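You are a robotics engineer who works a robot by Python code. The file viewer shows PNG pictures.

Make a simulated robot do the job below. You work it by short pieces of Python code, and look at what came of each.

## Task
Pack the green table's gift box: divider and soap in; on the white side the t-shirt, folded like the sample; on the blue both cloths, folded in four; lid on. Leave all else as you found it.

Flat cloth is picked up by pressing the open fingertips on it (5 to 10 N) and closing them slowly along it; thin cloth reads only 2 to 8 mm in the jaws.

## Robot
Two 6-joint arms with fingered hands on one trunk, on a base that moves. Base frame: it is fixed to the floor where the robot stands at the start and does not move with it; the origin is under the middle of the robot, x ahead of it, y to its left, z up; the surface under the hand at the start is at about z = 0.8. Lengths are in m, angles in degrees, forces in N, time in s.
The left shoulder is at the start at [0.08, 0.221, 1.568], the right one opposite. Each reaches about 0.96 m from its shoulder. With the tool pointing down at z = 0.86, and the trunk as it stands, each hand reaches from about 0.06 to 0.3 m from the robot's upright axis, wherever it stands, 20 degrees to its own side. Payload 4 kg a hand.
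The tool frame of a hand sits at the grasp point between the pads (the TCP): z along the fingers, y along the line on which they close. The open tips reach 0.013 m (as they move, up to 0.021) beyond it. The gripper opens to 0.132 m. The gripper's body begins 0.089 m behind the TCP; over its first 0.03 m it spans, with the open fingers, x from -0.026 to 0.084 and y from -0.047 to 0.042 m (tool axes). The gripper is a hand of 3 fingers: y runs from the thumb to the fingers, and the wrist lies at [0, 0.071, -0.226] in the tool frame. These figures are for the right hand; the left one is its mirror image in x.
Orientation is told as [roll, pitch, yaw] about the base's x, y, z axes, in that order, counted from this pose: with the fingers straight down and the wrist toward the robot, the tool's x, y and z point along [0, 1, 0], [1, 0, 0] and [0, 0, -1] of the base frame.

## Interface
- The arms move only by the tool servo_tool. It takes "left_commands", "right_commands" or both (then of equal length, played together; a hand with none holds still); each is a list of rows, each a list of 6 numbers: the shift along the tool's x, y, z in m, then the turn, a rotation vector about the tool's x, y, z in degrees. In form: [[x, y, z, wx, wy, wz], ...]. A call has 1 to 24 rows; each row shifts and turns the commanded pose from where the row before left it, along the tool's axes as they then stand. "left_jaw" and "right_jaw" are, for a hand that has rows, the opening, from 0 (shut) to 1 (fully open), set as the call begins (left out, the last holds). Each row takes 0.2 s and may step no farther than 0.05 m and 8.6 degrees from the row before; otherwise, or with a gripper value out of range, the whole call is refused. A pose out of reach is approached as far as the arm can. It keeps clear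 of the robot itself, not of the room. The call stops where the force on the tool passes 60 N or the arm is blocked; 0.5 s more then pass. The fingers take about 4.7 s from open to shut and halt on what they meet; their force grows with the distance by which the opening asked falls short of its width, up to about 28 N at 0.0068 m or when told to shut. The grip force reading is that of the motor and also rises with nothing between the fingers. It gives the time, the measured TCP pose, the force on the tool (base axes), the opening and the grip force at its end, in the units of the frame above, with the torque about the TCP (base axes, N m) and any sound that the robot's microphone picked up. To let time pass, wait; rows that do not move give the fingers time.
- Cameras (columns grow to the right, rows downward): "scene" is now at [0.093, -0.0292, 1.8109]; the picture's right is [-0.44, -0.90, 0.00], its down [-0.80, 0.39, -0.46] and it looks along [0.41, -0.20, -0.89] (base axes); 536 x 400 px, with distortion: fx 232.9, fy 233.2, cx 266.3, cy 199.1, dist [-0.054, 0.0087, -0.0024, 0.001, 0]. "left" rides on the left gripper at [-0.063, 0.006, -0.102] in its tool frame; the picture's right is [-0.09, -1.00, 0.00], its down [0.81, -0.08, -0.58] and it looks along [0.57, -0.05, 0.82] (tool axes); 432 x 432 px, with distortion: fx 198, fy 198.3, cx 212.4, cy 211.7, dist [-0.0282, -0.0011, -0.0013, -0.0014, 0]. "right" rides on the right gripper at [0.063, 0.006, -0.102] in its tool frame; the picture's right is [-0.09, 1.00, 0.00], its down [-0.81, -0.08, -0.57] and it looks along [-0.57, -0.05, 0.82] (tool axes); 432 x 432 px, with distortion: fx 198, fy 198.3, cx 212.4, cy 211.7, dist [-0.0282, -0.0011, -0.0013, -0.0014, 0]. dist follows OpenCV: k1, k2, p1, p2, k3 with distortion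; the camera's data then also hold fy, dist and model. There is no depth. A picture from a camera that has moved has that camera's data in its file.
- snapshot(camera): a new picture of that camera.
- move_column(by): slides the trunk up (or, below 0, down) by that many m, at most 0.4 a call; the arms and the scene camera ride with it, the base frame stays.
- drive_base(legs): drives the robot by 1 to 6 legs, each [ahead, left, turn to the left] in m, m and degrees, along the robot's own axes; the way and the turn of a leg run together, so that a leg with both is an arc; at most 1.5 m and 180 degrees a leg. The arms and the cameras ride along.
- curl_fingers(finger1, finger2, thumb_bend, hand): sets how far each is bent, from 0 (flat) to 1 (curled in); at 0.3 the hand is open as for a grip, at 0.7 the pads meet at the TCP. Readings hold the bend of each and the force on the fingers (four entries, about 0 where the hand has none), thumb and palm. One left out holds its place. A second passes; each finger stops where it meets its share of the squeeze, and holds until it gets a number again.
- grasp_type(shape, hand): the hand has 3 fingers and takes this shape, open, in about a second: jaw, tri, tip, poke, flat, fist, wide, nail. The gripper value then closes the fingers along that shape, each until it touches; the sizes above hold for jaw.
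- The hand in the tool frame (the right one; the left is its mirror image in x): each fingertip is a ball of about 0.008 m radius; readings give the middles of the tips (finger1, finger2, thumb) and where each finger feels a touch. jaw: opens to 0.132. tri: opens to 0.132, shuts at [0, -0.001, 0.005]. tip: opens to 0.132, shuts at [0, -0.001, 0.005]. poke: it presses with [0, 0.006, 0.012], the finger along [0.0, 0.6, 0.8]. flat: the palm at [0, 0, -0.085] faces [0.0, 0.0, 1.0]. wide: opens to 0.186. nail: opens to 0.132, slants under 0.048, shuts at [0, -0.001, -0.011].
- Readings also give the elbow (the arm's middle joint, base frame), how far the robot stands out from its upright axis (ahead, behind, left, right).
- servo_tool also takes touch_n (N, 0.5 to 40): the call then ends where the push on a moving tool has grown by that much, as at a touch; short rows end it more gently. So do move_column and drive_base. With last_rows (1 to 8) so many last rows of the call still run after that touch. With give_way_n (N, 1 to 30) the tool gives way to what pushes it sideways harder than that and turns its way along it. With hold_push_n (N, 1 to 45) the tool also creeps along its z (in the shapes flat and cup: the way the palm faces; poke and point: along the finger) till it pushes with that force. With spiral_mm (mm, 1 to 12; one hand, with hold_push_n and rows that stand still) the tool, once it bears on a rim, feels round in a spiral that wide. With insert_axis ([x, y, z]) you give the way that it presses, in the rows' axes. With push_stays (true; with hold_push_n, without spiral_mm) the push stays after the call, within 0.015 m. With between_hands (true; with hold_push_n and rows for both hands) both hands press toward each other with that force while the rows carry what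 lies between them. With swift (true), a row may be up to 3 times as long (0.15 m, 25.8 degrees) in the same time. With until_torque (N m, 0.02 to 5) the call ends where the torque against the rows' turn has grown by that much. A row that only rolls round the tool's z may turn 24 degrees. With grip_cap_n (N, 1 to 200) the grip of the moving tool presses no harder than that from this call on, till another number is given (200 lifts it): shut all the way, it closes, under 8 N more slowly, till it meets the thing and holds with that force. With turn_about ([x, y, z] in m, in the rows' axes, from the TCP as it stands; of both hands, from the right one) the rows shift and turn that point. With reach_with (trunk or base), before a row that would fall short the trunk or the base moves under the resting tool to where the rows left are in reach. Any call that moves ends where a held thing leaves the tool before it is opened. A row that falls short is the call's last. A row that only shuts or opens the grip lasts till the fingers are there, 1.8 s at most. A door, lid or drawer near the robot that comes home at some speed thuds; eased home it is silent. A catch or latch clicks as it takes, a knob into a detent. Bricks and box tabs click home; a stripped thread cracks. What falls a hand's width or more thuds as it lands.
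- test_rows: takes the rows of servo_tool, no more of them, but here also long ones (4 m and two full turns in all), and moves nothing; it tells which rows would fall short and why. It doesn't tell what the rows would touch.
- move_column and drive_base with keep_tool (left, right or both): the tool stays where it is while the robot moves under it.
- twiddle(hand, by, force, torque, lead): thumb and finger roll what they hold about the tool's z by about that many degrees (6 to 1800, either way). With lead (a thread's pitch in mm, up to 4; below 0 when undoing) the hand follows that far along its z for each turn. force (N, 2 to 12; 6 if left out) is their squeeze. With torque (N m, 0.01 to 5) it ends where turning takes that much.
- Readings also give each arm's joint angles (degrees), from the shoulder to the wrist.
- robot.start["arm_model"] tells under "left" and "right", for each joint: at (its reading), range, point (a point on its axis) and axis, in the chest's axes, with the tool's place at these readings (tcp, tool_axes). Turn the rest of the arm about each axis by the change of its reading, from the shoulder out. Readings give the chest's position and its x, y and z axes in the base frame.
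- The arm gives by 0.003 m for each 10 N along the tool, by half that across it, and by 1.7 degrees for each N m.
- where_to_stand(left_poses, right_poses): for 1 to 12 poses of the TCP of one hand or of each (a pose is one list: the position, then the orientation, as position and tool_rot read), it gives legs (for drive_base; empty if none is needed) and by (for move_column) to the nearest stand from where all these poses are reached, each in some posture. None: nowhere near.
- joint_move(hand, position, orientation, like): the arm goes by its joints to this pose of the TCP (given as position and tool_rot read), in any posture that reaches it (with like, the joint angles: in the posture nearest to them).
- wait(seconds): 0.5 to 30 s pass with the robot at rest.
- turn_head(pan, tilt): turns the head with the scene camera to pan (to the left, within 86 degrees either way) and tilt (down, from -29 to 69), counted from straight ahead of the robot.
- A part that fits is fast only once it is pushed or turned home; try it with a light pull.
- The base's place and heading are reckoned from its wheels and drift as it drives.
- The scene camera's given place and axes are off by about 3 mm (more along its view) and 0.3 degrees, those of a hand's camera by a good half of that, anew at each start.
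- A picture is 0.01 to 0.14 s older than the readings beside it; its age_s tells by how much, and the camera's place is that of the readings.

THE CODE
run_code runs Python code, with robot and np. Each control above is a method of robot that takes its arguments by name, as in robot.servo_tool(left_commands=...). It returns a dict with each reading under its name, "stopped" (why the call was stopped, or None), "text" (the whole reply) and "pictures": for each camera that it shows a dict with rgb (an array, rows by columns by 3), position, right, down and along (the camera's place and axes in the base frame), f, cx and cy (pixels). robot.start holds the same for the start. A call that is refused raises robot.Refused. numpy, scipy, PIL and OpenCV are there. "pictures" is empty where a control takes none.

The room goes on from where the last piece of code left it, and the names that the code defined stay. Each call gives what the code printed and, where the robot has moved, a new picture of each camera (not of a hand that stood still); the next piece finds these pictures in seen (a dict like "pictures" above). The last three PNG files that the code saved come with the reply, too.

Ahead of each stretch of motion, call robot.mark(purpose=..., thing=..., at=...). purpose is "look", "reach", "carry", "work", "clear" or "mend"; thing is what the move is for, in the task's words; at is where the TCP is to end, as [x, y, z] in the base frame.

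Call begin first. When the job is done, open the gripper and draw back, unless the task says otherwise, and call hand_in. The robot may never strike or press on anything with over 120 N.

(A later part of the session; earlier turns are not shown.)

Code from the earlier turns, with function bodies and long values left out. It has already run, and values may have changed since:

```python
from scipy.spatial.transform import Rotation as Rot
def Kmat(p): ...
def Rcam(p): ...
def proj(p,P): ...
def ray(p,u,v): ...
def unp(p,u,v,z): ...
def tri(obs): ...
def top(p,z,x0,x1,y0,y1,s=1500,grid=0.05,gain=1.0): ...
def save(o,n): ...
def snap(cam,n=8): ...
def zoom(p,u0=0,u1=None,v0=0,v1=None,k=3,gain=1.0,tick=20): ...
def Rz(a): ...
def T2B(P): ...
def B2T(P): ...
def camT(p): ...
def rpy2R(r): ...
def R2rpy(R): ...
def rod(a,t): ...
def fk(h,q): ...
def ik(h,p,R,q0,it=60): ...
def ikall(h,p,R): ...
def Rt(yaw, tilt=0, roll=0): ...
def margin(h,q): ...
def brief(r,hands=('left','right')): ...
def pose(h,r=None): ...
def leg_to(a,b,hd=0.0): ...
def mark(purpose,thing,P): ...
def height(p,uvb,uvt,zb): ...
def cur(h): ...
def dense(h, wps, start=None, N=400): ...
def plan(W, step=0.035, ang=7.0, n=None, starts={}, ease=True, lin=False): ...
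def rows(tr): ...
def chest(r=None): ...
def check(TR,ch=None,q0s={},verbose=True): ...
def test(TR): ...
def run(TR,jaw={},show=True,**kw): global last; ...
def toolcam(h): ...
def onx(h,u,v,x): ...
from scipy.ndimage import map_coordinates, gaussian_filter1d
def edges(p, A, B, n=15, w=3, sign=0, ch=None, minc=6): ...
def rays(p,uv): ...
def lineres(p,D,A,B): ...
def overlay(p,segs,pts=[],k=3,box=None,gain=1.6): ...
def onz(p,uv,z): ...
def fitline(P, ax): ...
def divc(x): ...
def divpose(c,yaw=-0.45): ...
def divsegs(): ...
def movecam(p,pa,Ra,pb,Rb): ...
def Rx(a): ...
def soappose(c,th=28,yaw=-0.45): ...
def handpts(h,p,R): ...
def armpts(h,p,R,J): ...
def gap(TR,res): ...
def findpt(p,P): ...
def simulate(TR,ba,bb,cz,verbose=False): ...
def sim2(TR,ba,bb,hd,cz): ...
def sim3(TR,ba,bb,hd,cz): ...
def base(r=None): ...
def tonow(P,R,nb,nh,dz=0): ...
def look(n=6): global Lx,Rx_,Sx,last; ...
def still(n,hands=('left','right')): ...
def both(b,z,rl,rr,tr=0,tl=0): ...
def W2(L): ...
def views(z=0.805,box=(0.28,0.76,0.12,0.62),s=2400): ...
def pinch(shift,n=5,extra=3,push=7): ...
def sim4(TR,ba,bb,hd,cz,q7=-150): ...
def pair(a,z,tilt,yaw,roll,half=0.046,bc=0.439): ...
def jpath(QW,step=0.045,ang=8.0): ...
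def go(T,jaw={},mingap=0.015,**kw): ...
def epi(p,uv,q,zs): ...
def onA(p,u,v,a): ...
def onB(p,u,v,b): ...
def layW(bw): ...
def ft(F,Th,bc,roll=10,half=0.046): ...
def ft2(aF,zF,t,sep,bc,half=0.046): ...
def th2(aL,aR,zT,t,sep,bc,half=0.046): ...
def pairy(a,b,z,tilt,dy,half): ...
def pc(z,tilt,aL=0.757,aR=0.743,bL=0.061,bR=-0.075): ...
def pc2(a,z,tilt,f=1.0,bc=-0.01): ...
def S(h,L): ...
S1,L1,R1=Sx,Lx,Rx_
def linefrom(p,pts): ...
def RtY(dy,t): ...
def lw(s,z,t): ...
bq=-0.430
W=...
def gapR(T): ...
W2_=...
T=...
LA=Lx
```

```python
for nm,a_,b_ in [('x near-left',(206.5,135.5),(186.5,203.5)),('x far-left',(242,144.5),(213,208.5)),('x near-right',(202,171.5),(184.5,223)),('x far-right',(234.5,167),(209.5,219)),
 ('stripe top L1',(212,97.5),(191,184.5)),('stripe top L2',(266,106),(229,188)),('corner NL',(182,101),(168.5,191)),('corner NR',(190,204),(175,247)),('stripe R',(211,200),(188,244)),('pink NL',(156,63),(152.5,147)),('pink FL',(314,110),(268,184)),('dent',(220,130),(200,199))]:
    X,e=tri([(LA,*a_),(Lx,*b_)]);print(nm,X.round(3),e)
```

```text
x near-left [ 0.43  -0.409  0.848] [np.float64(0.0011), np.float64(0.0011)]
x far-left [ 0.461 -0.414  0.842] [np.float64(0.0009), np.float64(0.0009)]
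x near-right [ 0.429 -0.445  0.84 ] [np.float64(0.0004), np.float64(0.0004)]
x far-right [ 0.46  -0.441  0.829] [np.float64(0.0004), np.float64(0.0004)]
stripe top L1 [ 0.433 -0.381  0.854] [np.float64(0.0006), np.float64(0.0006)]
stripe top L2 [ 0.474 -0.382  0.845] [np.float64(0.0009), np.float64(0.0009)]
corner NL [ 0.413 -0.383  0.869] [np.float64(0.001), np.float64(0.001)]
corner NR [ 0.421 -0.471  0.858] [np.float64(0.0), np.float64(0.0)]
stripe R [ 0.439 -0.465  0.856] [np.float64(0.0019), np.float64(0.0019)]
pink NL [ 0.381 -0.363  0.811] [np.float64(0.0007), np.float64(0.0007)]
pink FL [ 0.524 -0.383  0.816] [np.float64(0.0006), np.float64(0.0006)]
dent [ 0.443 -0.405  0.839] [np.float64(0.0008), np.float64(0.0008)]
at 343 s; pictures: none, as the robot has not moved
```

```python
mark('work','checked cloth',[0.44,-0.46,0.833])
def L_(a,b,z,t=0): return (np.array([a,b,z]),RtY(0,t))
T=plan({'left':[L_(0.457,-0.388,0.893,2),L_(0.452,-0.396,0.865,3),L_(0.440,-0.396,0.8335,3)]},step=0.012)
assert gapR(T).min()>0.012;go(T)
T=plan({'left':[L_(0.441,-0.398,0.868,3),L_(0.452,-0.428,0.886,3),L_(0.456,-0.459,0.868,3),L_(0.444,-0.460,0.8345,3)]},step=0.013)
assert gapR(T).min()>0.012;go(T)
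mark('clear','checked cloth',[0.45,-0.42,0.915])
T=plan({'left':[L_(0.445,-0.458,0.875,2),L_(0.447,-0.43,0.915,-1)]},step=0.02)
go(T)
look(3);LA=Lx
save(zoom(Lx,120,340,40,250,4,1.4),'a.png')
save(top(Lx,0.83,0.33,0.62,-0.58,-0.30,s=3000,grid=0.02,gain=1.4),'c.png')
```

```text
t 346.3 stopped None base [ 0.0279 -0.2321] 0.1 chest z 1.3856
  left [ 0.4405 -0.3956  0.8354] [  0.    2.9 180. ] F [0.6 0.8 5.3] Tq [-0.1   0.04 -0.02] open 0.0331 grip 0.1 ff [0.0, 0.0, 0.1, 0.0, 0.1, 0.0] q [-56.8, 11.8, 0.0, 89.7, -35.7, -77.3, -122.8]
   + left joints allow a turn about the tool's z of [40.0, -60.0]
t 349.6 stopped None base [ 0.0279 -0.2321] 0.1 chest z 1.3856
  left [ 0.4439 -0.4602  0.8347] [ -0.2   3.3 180. ] F [1.7 0.9 6.5] Tq [-0.09  0.13 -0.04] open 0.0343 grip 0.0 ff [0.0, 0.1, 0.0, 0.0, 0.0, 0.1] q [-60.6, 20.9, 0.0, 76.7, -38.0, -76.3, -117.4]
   + left joints allow a turn about the tool's z of [40.0, -80.0]
t 351.4 stopped None base [ 0.0279 -0.2321] 0.1 chest z 1.3855
  left [ 0.447  -0.4297  0.9121] [  0.1  -1.2 180. ] F [0.3 0.7 0.1] Tq [-0.11  0.03 -0.05] open 0.0331 grip 0.0 ff [0.0, 0.0, 0.0, 0.0, 0.0, 0.1] q [-56.8, 20.2, 0.0, 91.8, -31.6, -88.3, -129.0]
   + left joints allow a turn about the tool's z of [40.0, -50.0]
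at 351 s; pictures: scene, left, a.png, c.png
```

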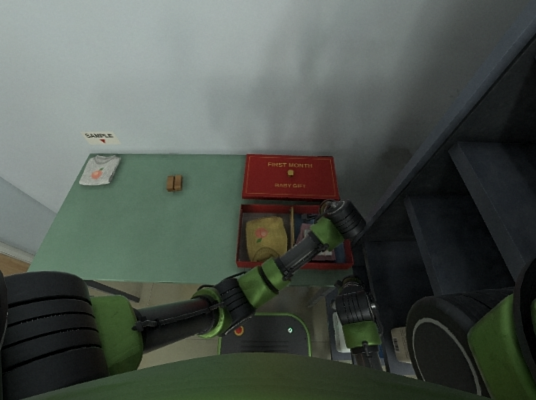

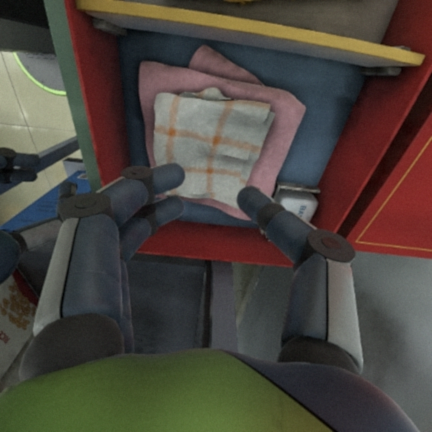

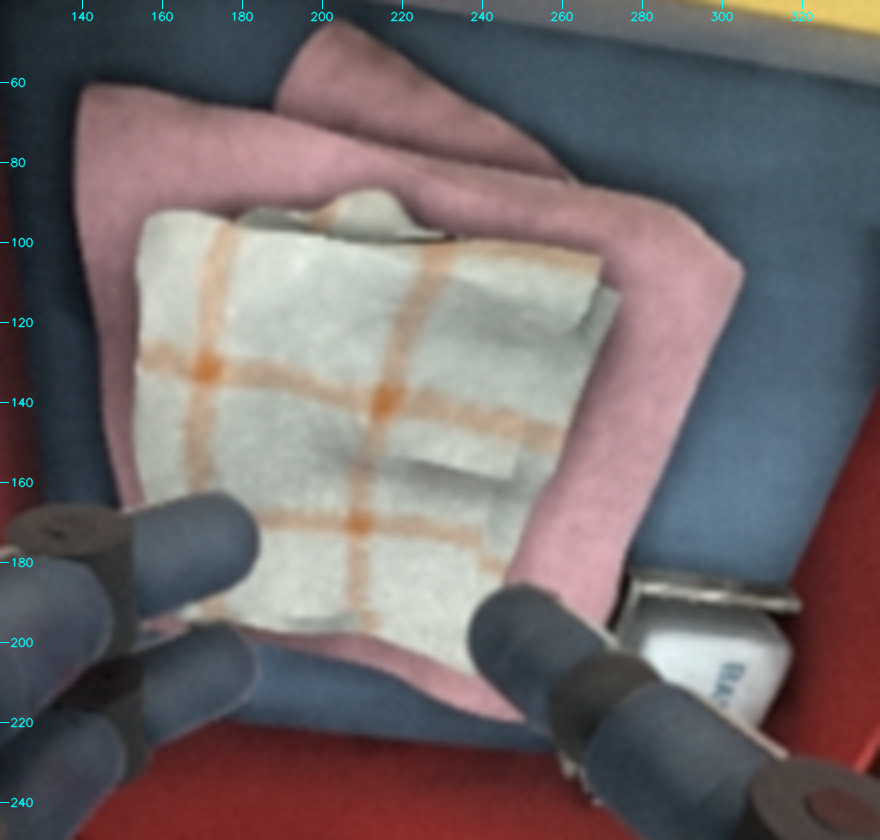

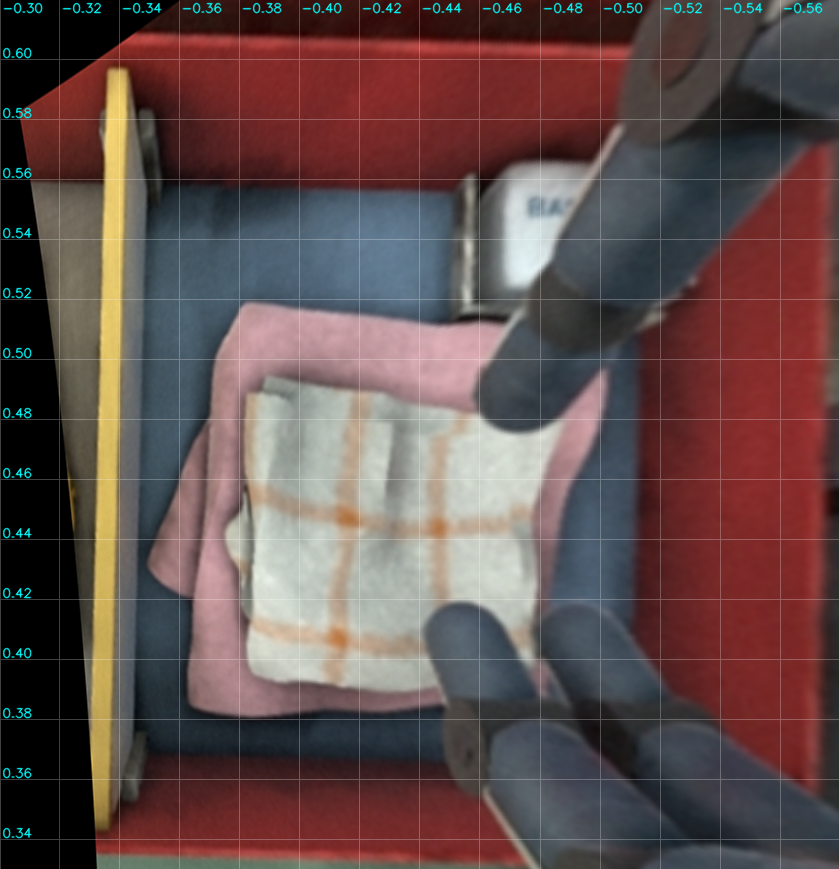

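```python
save(zoom(R1,0,110,110,200,8,1.4),'a.png')
for p,y,t,r in [((0.47,-0.13,0.96),-172,0,-20),((0.47,-0.12,0.97),-170,0,-15),((0.47,-0.10,0.98),-165,0,-25)]:
    sim4(S('left',[(p,y,t,r)]),0.0279,-0.2321,0.1,1.3855)
pL,RL=cur('left')
C=np.array([[0.362,-0.145,0.863],[0.585,-0.148,0.863],[0.580,-0.545,0.863],[0.357,-0.542,0.863]])
for p,y,t,r in [((0.47,-0.13,0.96),-172,0,-20),((0.47,-0.12,0.97),-170,0,-15),((0.47,-0.10,0.98),-165,0,-25)]:
    c=movecam(Lx,pL,RL,np.array(p),Rt(y,t,r));print(c['position'].round(3),proj(c,C).round(0).tolist())
for y in (170,150):
    sim4(S('right',[((0.77,-0.345,0.92),y,0,0),((0.77,-0.345,0.835),y,0,0),((0.77,-0.345,0.91),y,0,0),((0.47,-0.345,0.91),y,0,0),((0.47,-0.345,0.875),y,0,0)]),0.0279,-0.2321,0.1,1.3855)
```

```text
0.0279 -0.2321 0.1 1.3855
[[ -10   -6  131    4  -84 -154    0]]
0.0279 -0.2321 0.1 1.3855
[[ -12   -4  132   -2  -89 -153    0]]
0.0279 -0.2321 0.1 1.3855
[[  -2   -5  133    9  -89 -151    0]]
[ 0.455 -0.037  1.035] [[99.0, 102.0], [322.0, 160.0], [222.0, 274.0], [136.0, 260.0]]
[ 0.453 -0.035  1.053] [[107.0, 113.0], [308.0, 172.0], [214.0, 286.0], [128.0, 271.0]]
[ 0.448 -0.003  1.047] [[114.0, 96.0], [301.0, 170.0], [205.0, 256.0], [127.0, 235.0]]
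0.0279 -0.2321 0.1 1.3855
[[ -11   39   62  -15  -64 -157    0]
 [ -11   40   46  -18  -49 -151    0]
 [ -11   39   60  -15  -62 -156    0]
 [ -22   -6  124  -20  -83 -152    0]
 [ -22   -8  119  -20  -77 -150    0]]
0.0279 -0.2321 0.1 1.3855
[[ -13   42   57  -28  -70 -134    0]
 [ -13   44   38  -32  -56 -125    0]
 [ -13   42   55  -28  -68 -133    0]
 [ -25   -3  121  -32  -92 -133    0]
 [ -25   -5  117  -32  -87 -130    0]]
at 351 s; pictures: a.png
```

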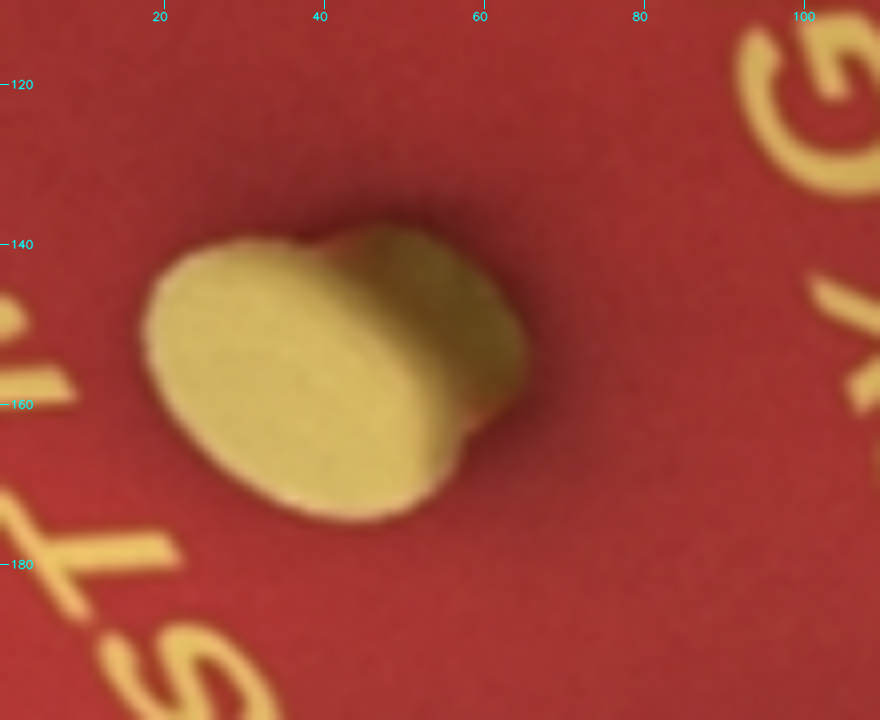

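```python
mark('reach','lid',[0.77,-0.345,0.84])
pr=cur('right')
W={'left':[(np.array([0.46,-0.30,0.945]),Rt(-177,0,-4)),(np.array([0.468,-0.19,0.962]),Rt(-173,0,-10)),(np.array([0.47,-0.135,0.969]),Rt(-171,0,-14)),(np.array([0.47,-0.12,0.97]),Rt(-170,0,-15))],
   'right':[(pr[0]+[0.003,0.002,0.02],pr[1]),(np.array([0.285,-0.475,0.882]),Rt(153,0,0)),(np.array([0.37,-0.455,0.915]),Rt(158,0,0)),(np.array([0.47,-0.435,0.955]),Rt(163,0,0))]}
T=plan(W,step=0.03,ang=7);res=check(T);print(gap(T,res))
go(T,jaw={'left':1.0,'right':0.5},mingap=0.03)
last=robot.wait(seconds=0.5);brief(last)
look(6);S2,L2,R2=Sx,Lx,Rx_
save(zoom(Lx,60,360,60,330,3,1.4),'a.png')
save(zoom(Rx_,40,400,20,330,3,1.4),'b.png')
save(zoom(Sx,220,380,140,290,6,1.5),'c.png')
```

```text
left n 17 min margin 15 max dq 6 max err 0.0000 qend [ -11.   -4.  132.   -2.  -89. -154.] wrist [ 0.4   -0.073  1.191] elbow [ 0.114 -0.015  1.009]
right n 17 min margin 4 max dq 6 max err 0.0000 qend [  -8.   -5.  132.  -16.  -89. -160.] wrist [ 0.402 -0.414  1.181] elbow [ 0.107 -0.455  1.009]
[0.079 0.087 0.104 0.121 0.135 0.15  0.168 0.187 0.204 0.219 0.23  0.234 0.235 0.232 0.228 0.225 0.222 0.221]
t 356.2 stopped None base [ 0.0279 -0.2321] 0.1 chest z 1.3855
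  left [ 0.47   -0.1205  0.9701] [  14.5   -2.4 -170.6] F [ 0.7  0.7 -0.3] Tq [-0.11  0.06 -0.08] open 0.1307 grip 0.0 ff [0.0, 0.0, 0.0, 0.1, 0.0, 0.0] q [-12.1, -4.9, 0.0, 133.4, -2.6, -88.7, -153.9]
  right [ 0.4703 -0.4343  0.9553] [  0.2  -0.1 163. ] F [-0.4 -1.  -0.9] Tq [ 0.13 -0.09  0.02] open 0.0655 grip 0.0 ff [0.0, 0.1, 0.1, 0.0, 0.0, 0.0] q [-8.1, -5.9, 0.0, 132.4, -16.0, -89.4, -160.2]
   + left joints allow a turn about the tool's z of [10.0, -50.0]
   + right joints allow a turn about the tool's z of [50.0, -10.0]
t 356.7 stopped None base [ 0.0279 -0.2321] 0.1 chest z 1.3855
  left [ 0.47   -0.1203  0.9707] [  14.5   -2.4 -170.6] F [ 0.7  0.4 -0.1] Tq [-0.07  0.07 -0.06] open 0.1307 grip 0.0 ff [0.0, 0.1, 0.1, 0.0, 0.0, 0.1] q [-12.0, -4.9, 0.0, 133.5, -2.6, -88.8, -153.9]
  right [ 0.4703 -0.4343  0.9553] [  0.2  -0.1 163. ] F [-0.7 -1.  -0.6] Tq [ 0.13 -0.12  0.03] open 0.0655 grip 0.1 ff [0.0, 0.0, 0.1, 0.1, 0.0, 0.1] q [-8.1, -5.9, 0.0, 132.4, -16.0, -89.4, -160.2]
   + left_mean force [0.82, 0.25, -0.25]
   + right_mean force [-1.12, -0.67, -0.72]
at 357 s; pictures: scene, right, left, a.png, b.png, c.png
```

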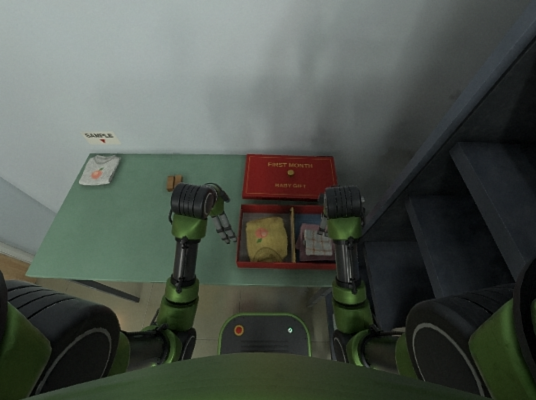

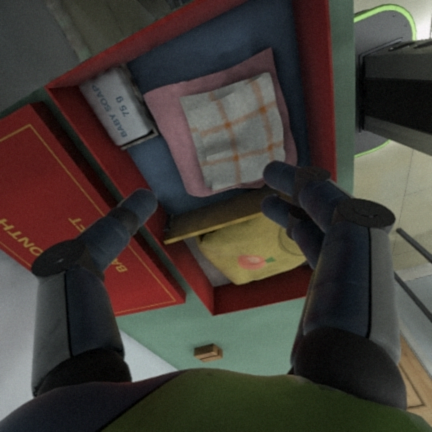

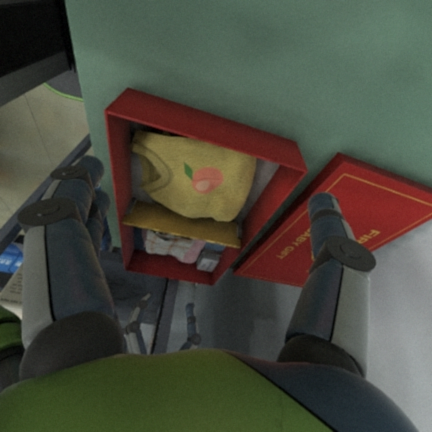

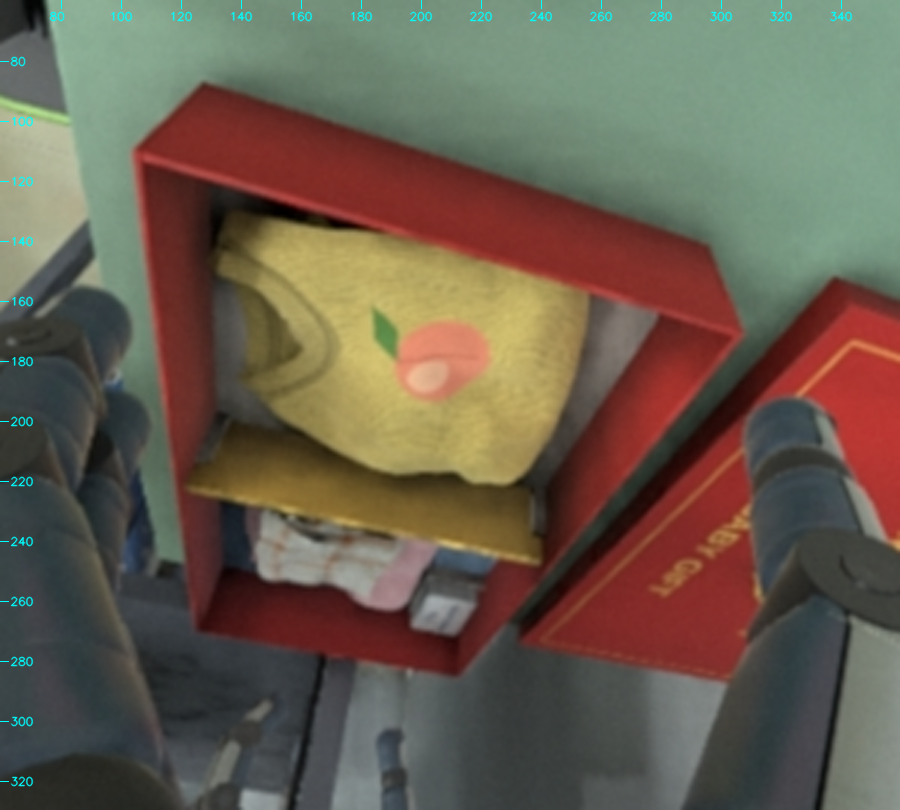

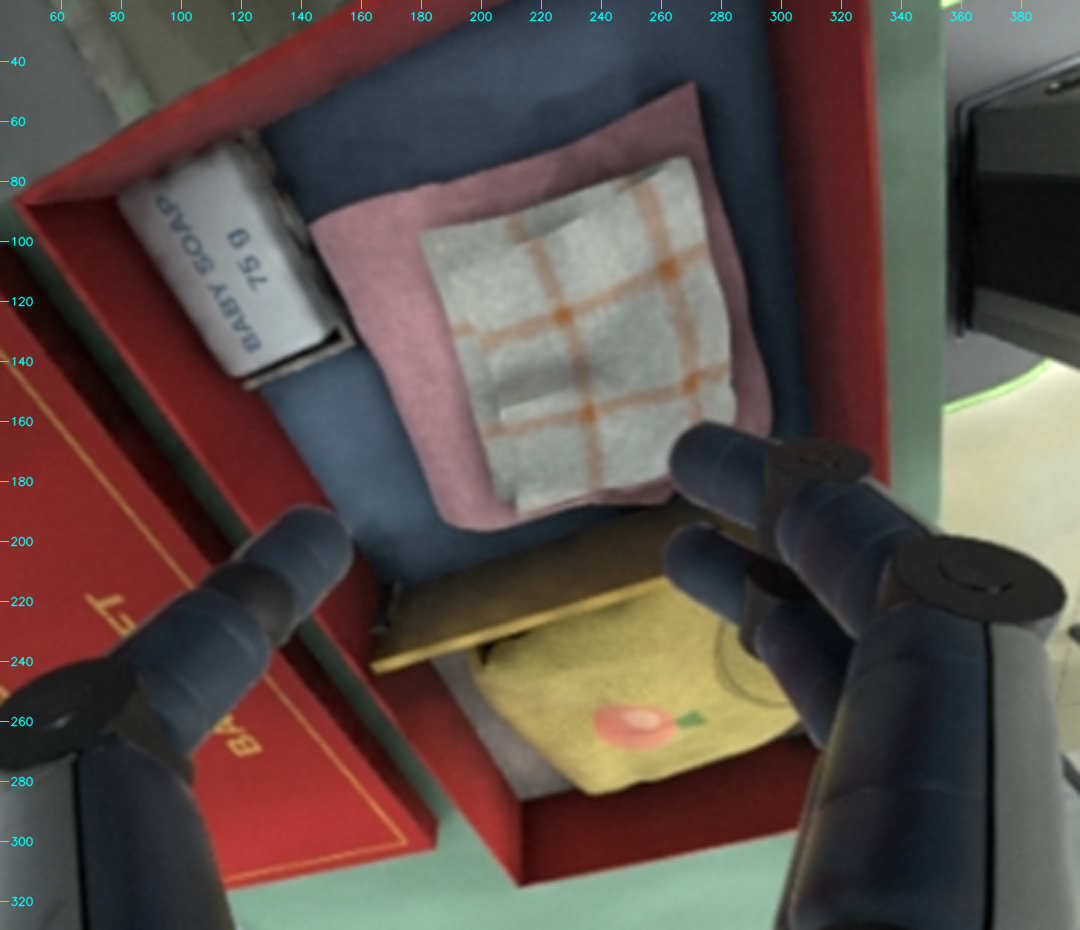

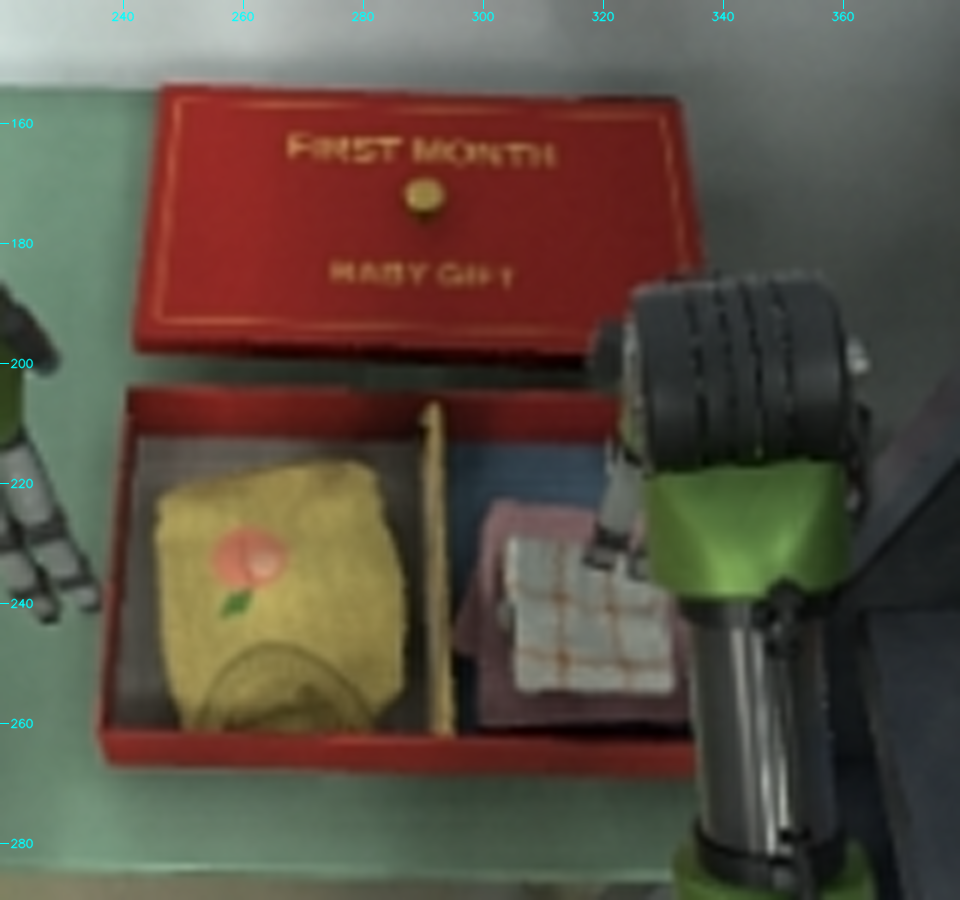

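```python
for nm,p,pts in [('L',L2,[(104.5,110),(308,170),(213,285),(125,269.5)]),('R',R2,[(44,86),(213,315)])]:
    print(nm,[unp(p,*uv,0.863).round(4)[:2] for uv in pts])
print(tri([(L2,308,170),(R2,213,315)]),tri([(L2,213,285),(R2,44,86)]))
print('bottom',unp(L2,128,87.5,0.8).round(4),unp(L2,296,141.5,0.8).round(4))
```

```text
L [array([ 0.3602, -0.1413]), array([ 0.5838, -0.1459]), array([ 0.5728, -0.5355]), array([ 0.3503, -0.5292])]
R [array([ 0.5809, -0.541 ]), array([ 0.5886, -0.1423])]
(array([ 0.5855, -0.146 ,  0.864 ]), [np.float64(0.0019), np.float64(0.0019)]) (array([ 0.5768, -0.5404,  0.8631]), [np.float64(0.0034), np.float64(0.0034)])
bottom [ 0.3611 -0.1407  0.8   ] [ 0.5836 -0.1461  0.8   ]
at 357 s; pictures: none, as the robot has not moved
```

```python
Sb=dict(S2);Sb['position']=S2['position']+np.array([0.002,-0.012,0])
print(tri([(R1,37,158),(Sb,290.3,171.7)]))
W={'right':[(np.array([0.62,-0.385,0.945]),Rt(167,0,0)),(np.array([0.765,-0.352,0.905]),Rt(170,0,0))]}
T=plan(W,step=0.035,ang=7);check(T);go(T,jaw={'right':0.45})
last=robot.wait(seconds=0.5)
look(6);S3,L3,R3=Sx,Lx,Rx_
save(zoom(Rx_,0,432,0,380,2.5,1.4),'a.png')
save(top(Rx_,0.824,0.62,0.93,-0.58,-0.10,s=2000,grid=0.02,gain=1.4),'b.png')
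save(zoom(Lx,200,432,120,330,4,1.4),'c.png')
```

```text
(array([ 0.7625, -0.3479,  0.8426]), [np.float64(0.0002), np.float64(0.0002)])
right n 11 min margin 12 max dq 10 max err 0.0000 qend [ -11.   37.   62.  -15.  -62. -157.] wrist [ 0.695 -0.34   1.131] elbow [ 0.358 -0.405  1.111]
t 359.5 stopped None base [ 0.0279 -0.2321] 0.1 chest z 1.3855
  right [ 0.765  -0.351   0.9057] [  0.2   0.  170.1] F [ 0.2 -0.6 -0.5] Tq [0.07 0.01 0.01] open 0.0589 grip 0.0 ff [0.1, 0.0, 0.0, 0.0, 0.0, 0.0] q [-11.2, 36.4, 0.0, 64.5, -15.2, -63.5, -156.6]
   + right joints allow a turn about the tool's z of [70.0, -10.0]
at 360 s; pictures: scene, right, a.png, b.png, c.png
```

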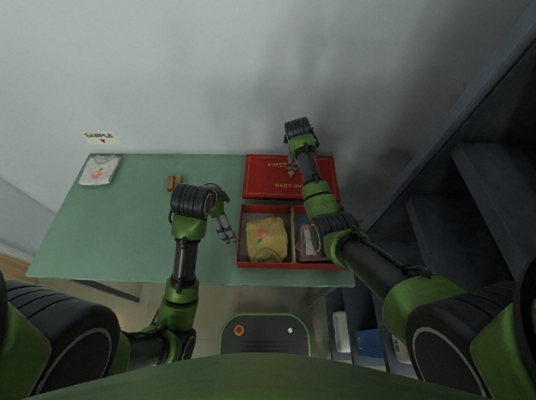

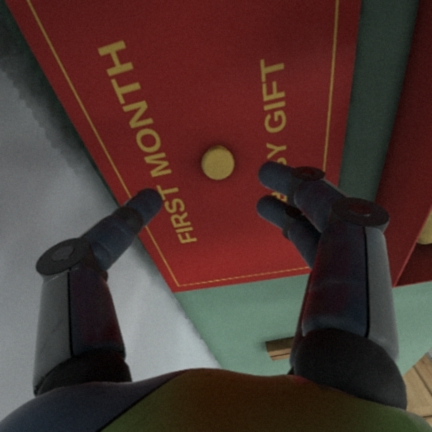

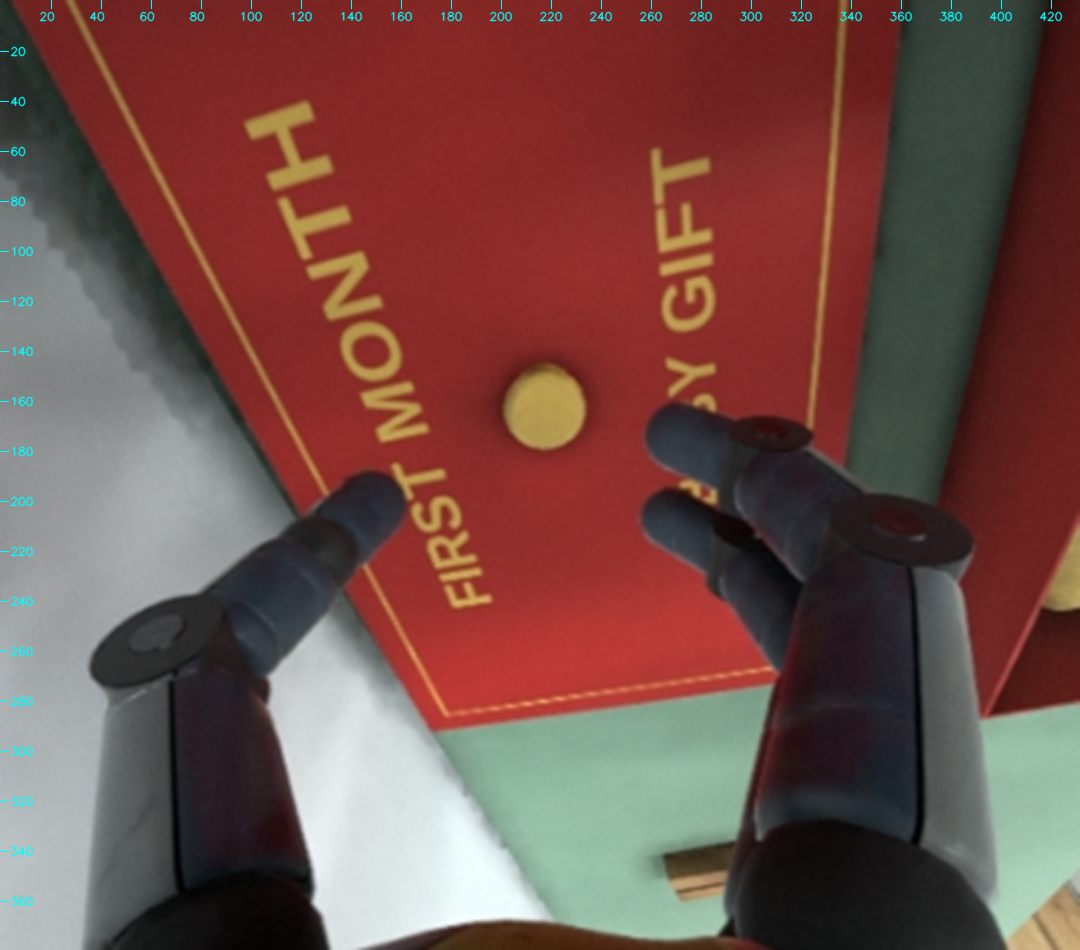

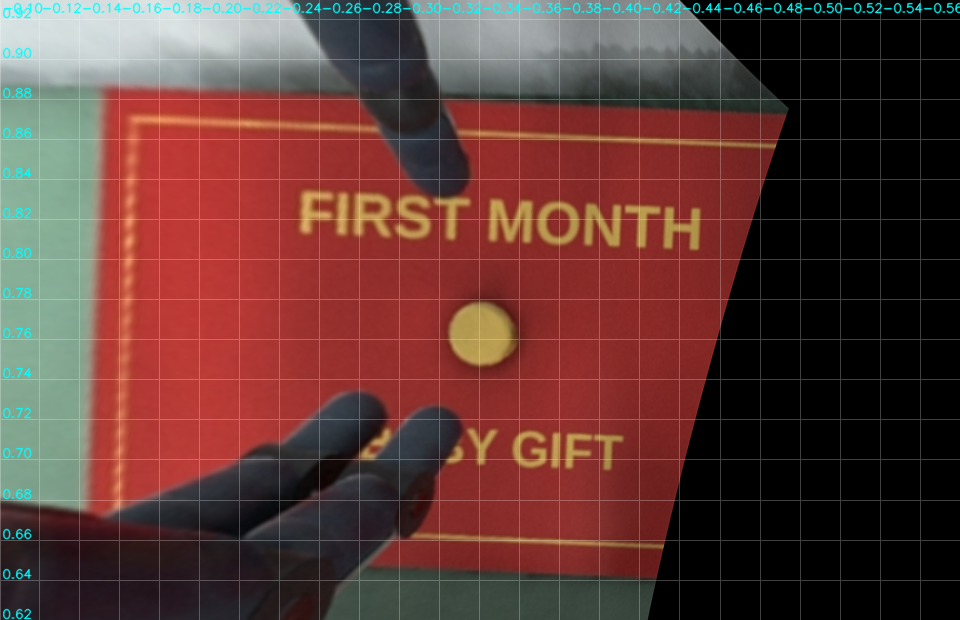

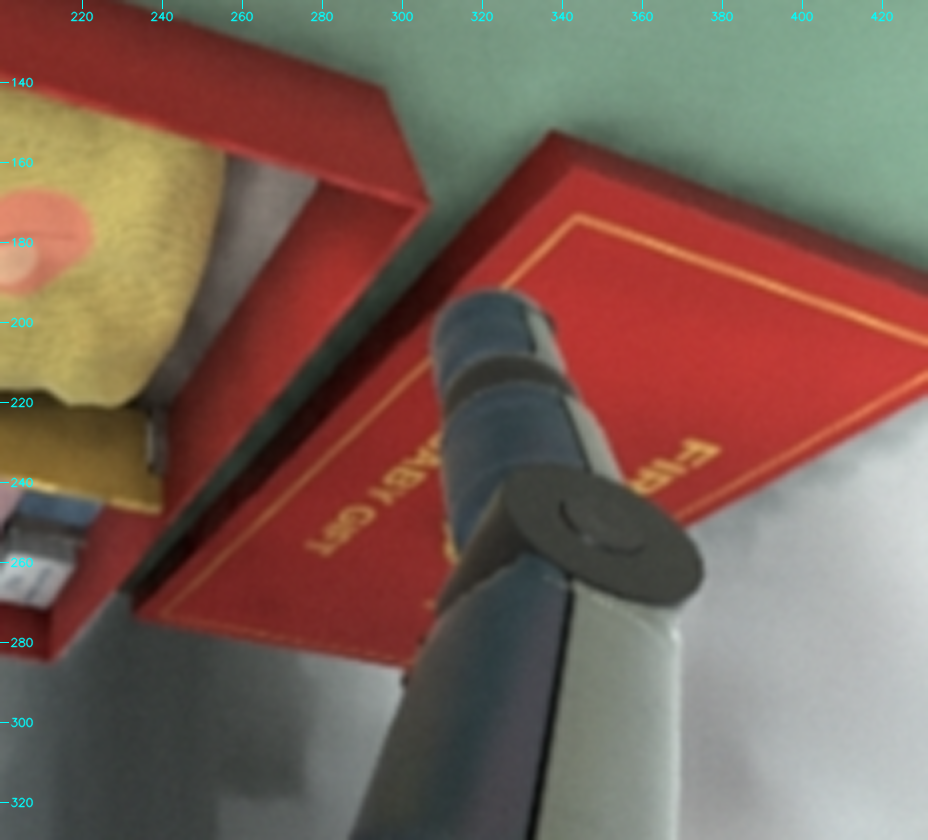

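```python
from scipy.optimize import least_squares
def rect(c,z):
    a,b,yw,ha,hb=c;M=Rz(yw)
    return np.array([[a,b,z]])+np.array([[-ha,hb,0],[ha,hb,0],[ha,-hb,0],[-ha,-hb,0]])@M.T   # NL,FL,FR,NR ; edges: left,far,right,near
def sil(p,c,zt,zb,n=60,w=4,minc=12,only=range(4)):
    out=[];T_=rect(c,zt);B_=rect(c,zb);ctr=T_.mean(0)
    for i in only:
        j=(i+1)%4;mid=(T_[i]+T_[j])/2;nrm=mid-ctr
        bottom=(p['position']-mid)@nrm>0
        A,B=(B_[i],B_[j]) if bottom else (T_[i],T_[j])
        ts=np.linspace(0.04,0.96,n);P=A+ts[:,None]*(B-A);uv=proj(p,P)
        H,Wd=p['rgb'].shape[:2];ok=(uv[:,0]>6)&(uv[:,0]<Wd-6)&(uv[:,1]>6)&(uv[:,1]<H-6)
        im=np.asarray(p['rgb'],np.float32);rg=im[...,0]-im[...,1];pts=[]
        for Pk,q in zip(P[ok],uv[ok]):
            d=proj(p,Pk+(B-A)*1e-3)-q;d/=np.linalg.norm(d);m=np.array([-d[1],d[0]])
            if (proj(p,Pk+nrm*0.01)-q)@m<0:m=-m
            s=np.arange(-w-3,w+3.01,0.1);pr=0;g=0
            for o in (-1,0,1):
                xy=q+d*o+s[:,None]*m;pr=pr+map_coordinates(rg,[xy[:,1],xy[:,0]],order=1,mode='nearest')/3
            gr=-gaussian_filter1d(pr,6,order=1,mode='nearest')*10;k=30+np.argmax(gr[30:-30])
            if gr[k]>minc and 30<k<len(s)-31 and pr[k-25]>22 and pr[k+25]<8: pts.append(q+s[k]*m)
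        if len(pts)>3: out.append((i,bottom,np.array(pts)))
    return out
def corr(p,x):
    q=dict(p);C=np.array([p['right'],p['down'],p['along']]).T
    C2=C@Rot.from_rotvec(np.radians(x[:3])).as_matrix()
    q['right'],q['down'],q['along']=C2.T;q['position']=p['position']+C@(x[3:6]/1000);return q
VW=[('L',L1),('L',L2),('L',LA),('R',R1),('R',R2),('R',R3)]
x0=np.r_[0.471,-0.340,-1.2,0.112,0.198,0.863, 0.760,-0.339,-2.0,0.117,0.204,0.825, np.zeros(12)]
x=x0.copy()
for it,w in enumerate((5,3,2)):
    OB=[]
    for h,p in VW:
        q=corr(p,x[12:18] if h=='L' else x[18:24])
        for k,o in ((0,0),(1,6)):
            for i,bt,pts in sil(q,x[o:o+5],x[o+5],0.8,w=w,minc=7):
                C=np.array([p['right'],p['down'],p['along']]);OB.append((h,p,o,i,bt,pts,rays(p,pts)@C.T))
    def res_(x,det=False):
        r=[]
        for h,p,o,i,bt,pts,Dc in OB:
            q=corr(p,x[12:18] if h=='L' else x[18:24]);Rr=rect(x[o:o+5],0.8 if bt else x[o+5])
            D=Dc@np.array([q['right'],q['down'],q['along']])
            r.append(lineres(q,D,Rr[i],Rr[(i+1)%4])/0.3*min(1,np.sqrt(8/len(pts))))
        if det: return r
        return np.concatenate(r+[x[12:15]/0.18,x[15:18]/1.8,x[18:21]/0.18,x[21:24]/1.8])
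    sol=least_squares(res_,x,loss='soft_l1',x_scale=np.r_[[.001,.001,.1,.001,.001,.001]*2,[.1,.1,.1,1,1,1]*2]);x=sol.x
print('box',x[:6].round(4));print('lid',x[6:12].round(4));print('cams',x[12:].round(2))
print('sd',np.sqrt(np.diag(np.linalg.inv(sol.jac.T@sol.jac)))[:12].round(4))
for ob,r in zip(OB,res_(x,True)): print([n for n,(h,p) in enumerate(VW) if p is ob[1]],ob[2],ob[3],ob[4],len(r),(np.median(r)*0.3/min(1,np.sqrt(8/len(r)))).round(2),(r.std()*0.3/min(1,np.sqrt(8/len(r)))).round(2))
XB=x.copy()
cR=lambda p:corr(p,XB[18:24]);cL=lambda p:corr(p,XB[12:18])
print(tri([(cR(R1),37,158),(cR(R3),217.3,163.8)]))
```

```text
box [ 0.4687 -0.3399 -1.3281  0.1128  0.1974  0.8651]
lid [ 0.7589 -0.3483 -2.1999  0.1166  0.2013  0.823 ]
cams [-0.16  0.17  0.03  0.87  0.3  -2.11 -0.09  0.04 -0.08  2.65 -1.6   1.03]
sd [0.0008 0.0005 0.0472 0.0001 0.0002 0.0004 0.0008 0.0005 0.0679 0.0002 0.0002 0.0005]
[0] 0 0 True 36 0.04 0.06
[0] 0 1 True 32 0.27 0.17
[0] 0 3 False 9 0.06 0.03
[0] 6 0 True 48 0.11 0.23
[0] 6 1 False 26 0.11 0.06
[0] 6 2 False 29 -0.05 0.2
[0] 6 3 True 36 1.06 0.92
[1] 0 0 True 60 -0.03 0.06
[1] 0 1 False 60 0.17 0.18
[1] 0 2 False 60 0.09 0.13
[1] 0 3 False 60 -0.15 0.24
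[1] 6 0 True 48 -0.23 0.13
[1] 6 1 False 19 -0.06 0.04
[1] 6 2 False 60 -0.07 0.07
[1] 6 3 True 11 0.02 0.06
[2] 0 2 False 51 -0.18 0.13
[2] 0 3 False 18 0.14 0.11
[2] 6 2 False 33 -0.03 0.15
[3] 0 0 False 15 0.08 0.16
[3] 0 1 True 29 -0.08 0.11
[3] 6 0 False 33 0.1 0.13
[3] 6 1 False 15 -0.03 0.02
[4] 0 0 False 47 -0.07 0.09
[4] 0 1 False 54 -0.11 0.19
[4] 0 2 False 35 0.07 0.06
[4] 0 3 False 23 -0.07 0.09
[4] 6 0 False 49 -0.0 0.04
[4] 6 1 False 8 0.07 0.03
[4] 6 2 False 7 0.01 0.03
[4] 6 3 True 17 0.09 0.09
[5] 0 0 False 10 0.06 0.07
[5] 0 1 True 30 -0.09 0.1
[5] 6 0 False 56 0.09 0.05
[5] 6 1 False 45 -0.09 0.14
[5] 6 3 False 22 -0.2 0.13
(array([ 0.7588, -0.3481,  0.8417]), [np.float64(0.0), np.float64(0.0)])
at 360 s; pictures: none, as the robot has not moved
```

```python
Rk=Rt(170,0,0)
pk=np.array([0.7589,-0.3482,0.8385])-Rk[:,1]*0.0013
mark('reach','lid',pk)
go(plan({'right':[(pk+[0,0,0.025],Rk),(pk,Rk)]},step=0.014),jaw={'right':0.36})
look(2);save(zoom(Rx_,80,350,100,300,3.5,1.4),'a.png')
run(still(5,('right',)),jaw={'right':0},grip_cap_n=200)
print(last['right_fingertips'],last.get('right_touch'))
look(3);save(zoom(Rx_,80,350,100,300,3.5,1.4),'b.png')
```

```text
t 362.2 stopped None base [ 0.0279 -0.2321] 0.1 chest z 1.3855
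  right [ 0.76   -0.3487  0.8387] [ -0.3  -0.1 170.1] F [-0.2 -0.6 -0.1] Tq [ 0.08 -0.02  0.  ] open 0.0472 grip 0.2 ff [0.1, 0.1, 0.1, 0.1, 0.0, 0.1] q [-11.4, 35.6, 0.0, 54.7, -16.7, -53.3, -153.0]
   + right joints allow a turn about the tool's z of [50.0, -10.0]
t 364.7 stopped None base [ 0.0279 -0.2321] 0.1 chest z 1.3855
  right [ 0.7599 -0.3489  0.8384] [ -0.3  -0.2 170.1] F [-0.2 -0.7  0. ] Tq [0.1  0.04 0.03] open 0.0168 grip 19.6 ff [7.4, 10.0, 0.0, 0.0, 18.4, 0.0] q [-11.3, 35.6, 0.0, 54.6, -16.5, -53.3, -153.2]
   + left_mean force [0.9, 0.29, -0.55]
   + right_mean force [-0.45, -0.48, -0.04]
   + right_touch [[0.0073, 0.0092, 0.0026], [-0.0096, 0.0111, 0.0062], [0.0003, -0.012, 0.0003]]
   + right joints allow a turn about the tool's z of [50.0, -10.0]
[[0.0122, 0.012, 0.004], [-0.0122, 0.0146, 0.005], [0.0004, -0.015, 0.0031]] [[0.0073, 0.0092, 0.0026], [-0.0096, 0.0111, 0.0062], [0.0003, -0.012, 0.0003]]
at 365 s; pictures: scene, right, a.png, b.png
```

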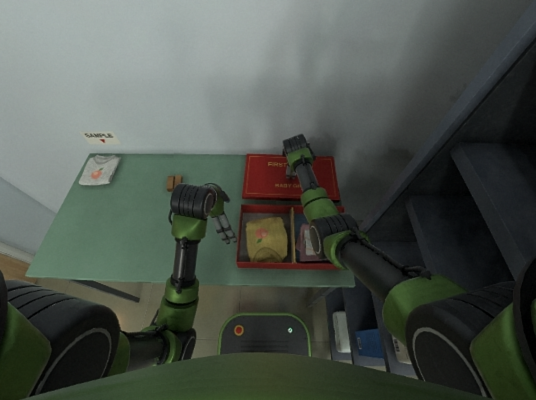

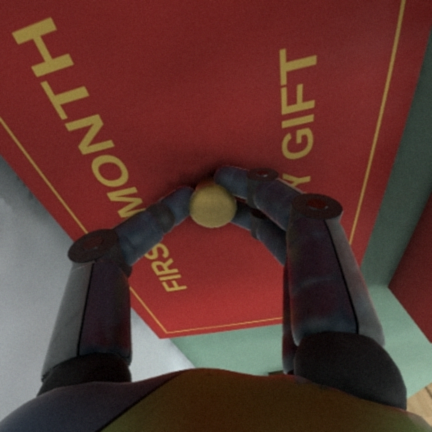

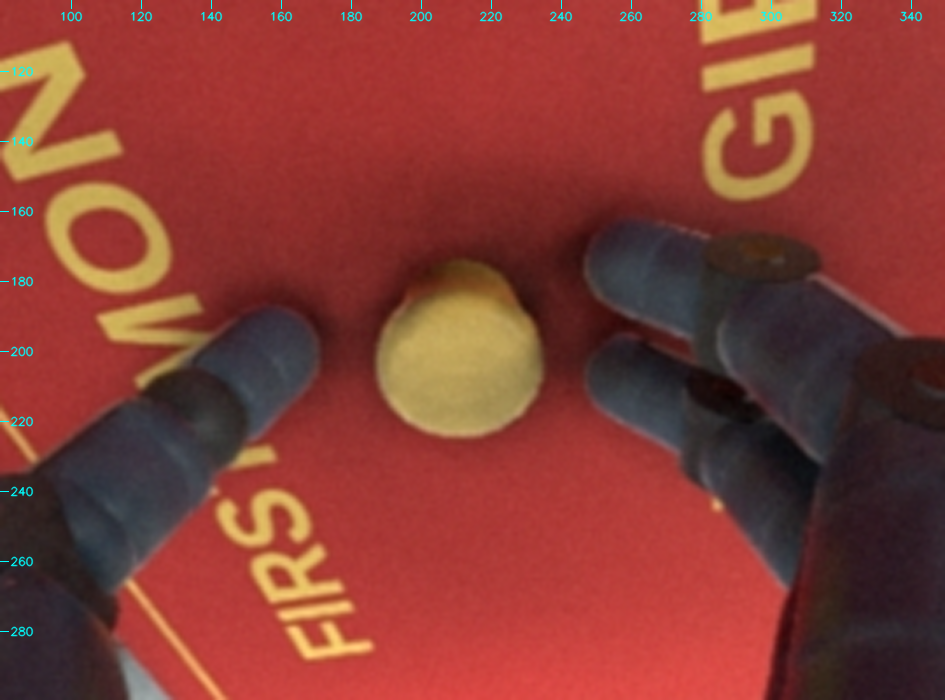

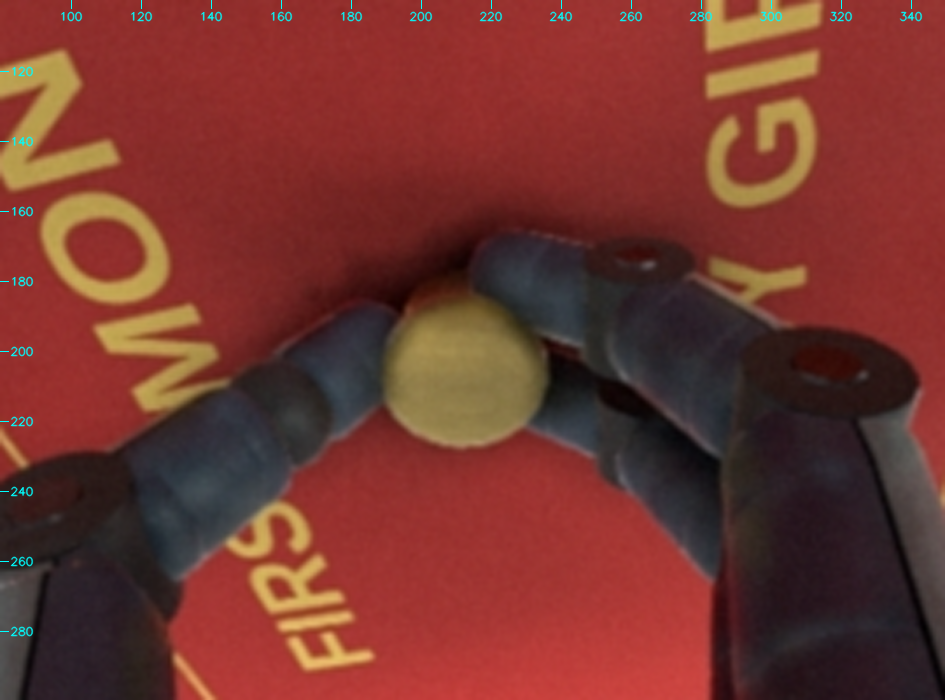

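```python
p0,R0_=cur('right');Rb=Rz(0.87)@R0_
pt=np.array([0.4687,-0.3399,0])+(p0-[0.7589,-0.3483,0]);pt[2]=0.917
mark('carry','lid',[pt[0],pt[1],0.883])
W={'right':[(p0+[0,0,0.035],R0_),(np.array([0.735,-0.348,0.915]),R0_),(np.array([0.62,-0.344,0.927]),Rz(0.5)@R0_),(pt+[0.03,0,0.006],Rb),(pt,Rb)]}
T=plan(W,step=0.02,ang=5);check(T);go(T)
last=robot.wait(seconds=0.5);brief(last)
look(6)
save(zoom(Lx,60,360,60,330,3,1.4),'a.png')
save(zoom(Rx_,0,432,0,380,2.2,1.4),'b.png')
save(zoom(Sx,220,380,170,290,6,1.5),'c.png')
```

```text
right n 20 min margin 14 max dq 6 max err 0.0000 qend [ -23.   -6.  125.  -20.  -84. -152.] wrist [ 0.4   -0.331  1.143] elbow [ 0.108 -0.453  1.009]
t 369.2 stopped None base [ 0.0279 -0.2321] 0.1 chest z 1.3855
  right [ 0.4698 -0.3394  0.9166] [ -0.3   0.2 170.6] F [ 0.4 -1.1 -1.9] Tq [0.18 0.07 0.02] open 0.0168 grip 27.3 ff [11.0, 14.8, 0.0, 0.0, 29.9, 0.0] q [-23.4, -6.0, 0.0, 125.3, -20.4, -84.1, -151.3]
   + right_touch [[0.0079, 0.0091, 0.0025], [-0.008, 0.0104, 0.0042], [-0.0005, -0.0115, 0.0014]]
   + right joints allow a turn about the tool's z of [50.0, -20.0]
t 369.7 stopped None base [ 0.0279 -0.2321] 0.1 chest z 1.3855
  left [ 0.4701 -0.1203  0.9707] [  14.5   -2.4 -170.6] F [ 0.7  0.6 -0.4] Tq [-0.12  0.05 -0.08] open 0.1307 grip 0.0 ff [0.0, 0.1, 0.0, 0.1, 0.0, 0.0] q [-12.0, -4.9, 0.0, 133.5, -2.6, -88.8, -153.9]
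  right [ 0.4697 -0.3395  0.9166] [ -0.3   0.1 170.6] F [ 0.6 -0.9 -1.9] Tq [0.16 0.09 0.02] open 0.0168 grip 27.8 ff [11.0, 14.8, 0.0, 0.0, 29.9, 0.0] q [-23.4, -6.0, 0.0, 125.3, -20.4, -84.2, -151.4]
   + left_mean force [0.88, 0.29, -0.52]
   + right_mean force [0.05, -0.94, -2.0]
   + right_touch [[0.0077, 0.0093, 0.0019], [-0.0086, 0.0111, 0.0042], [0.0004, -0.0106, 0.0016]]
at 370 s; pictures: scene, right, a.png, b.png, c.png
```

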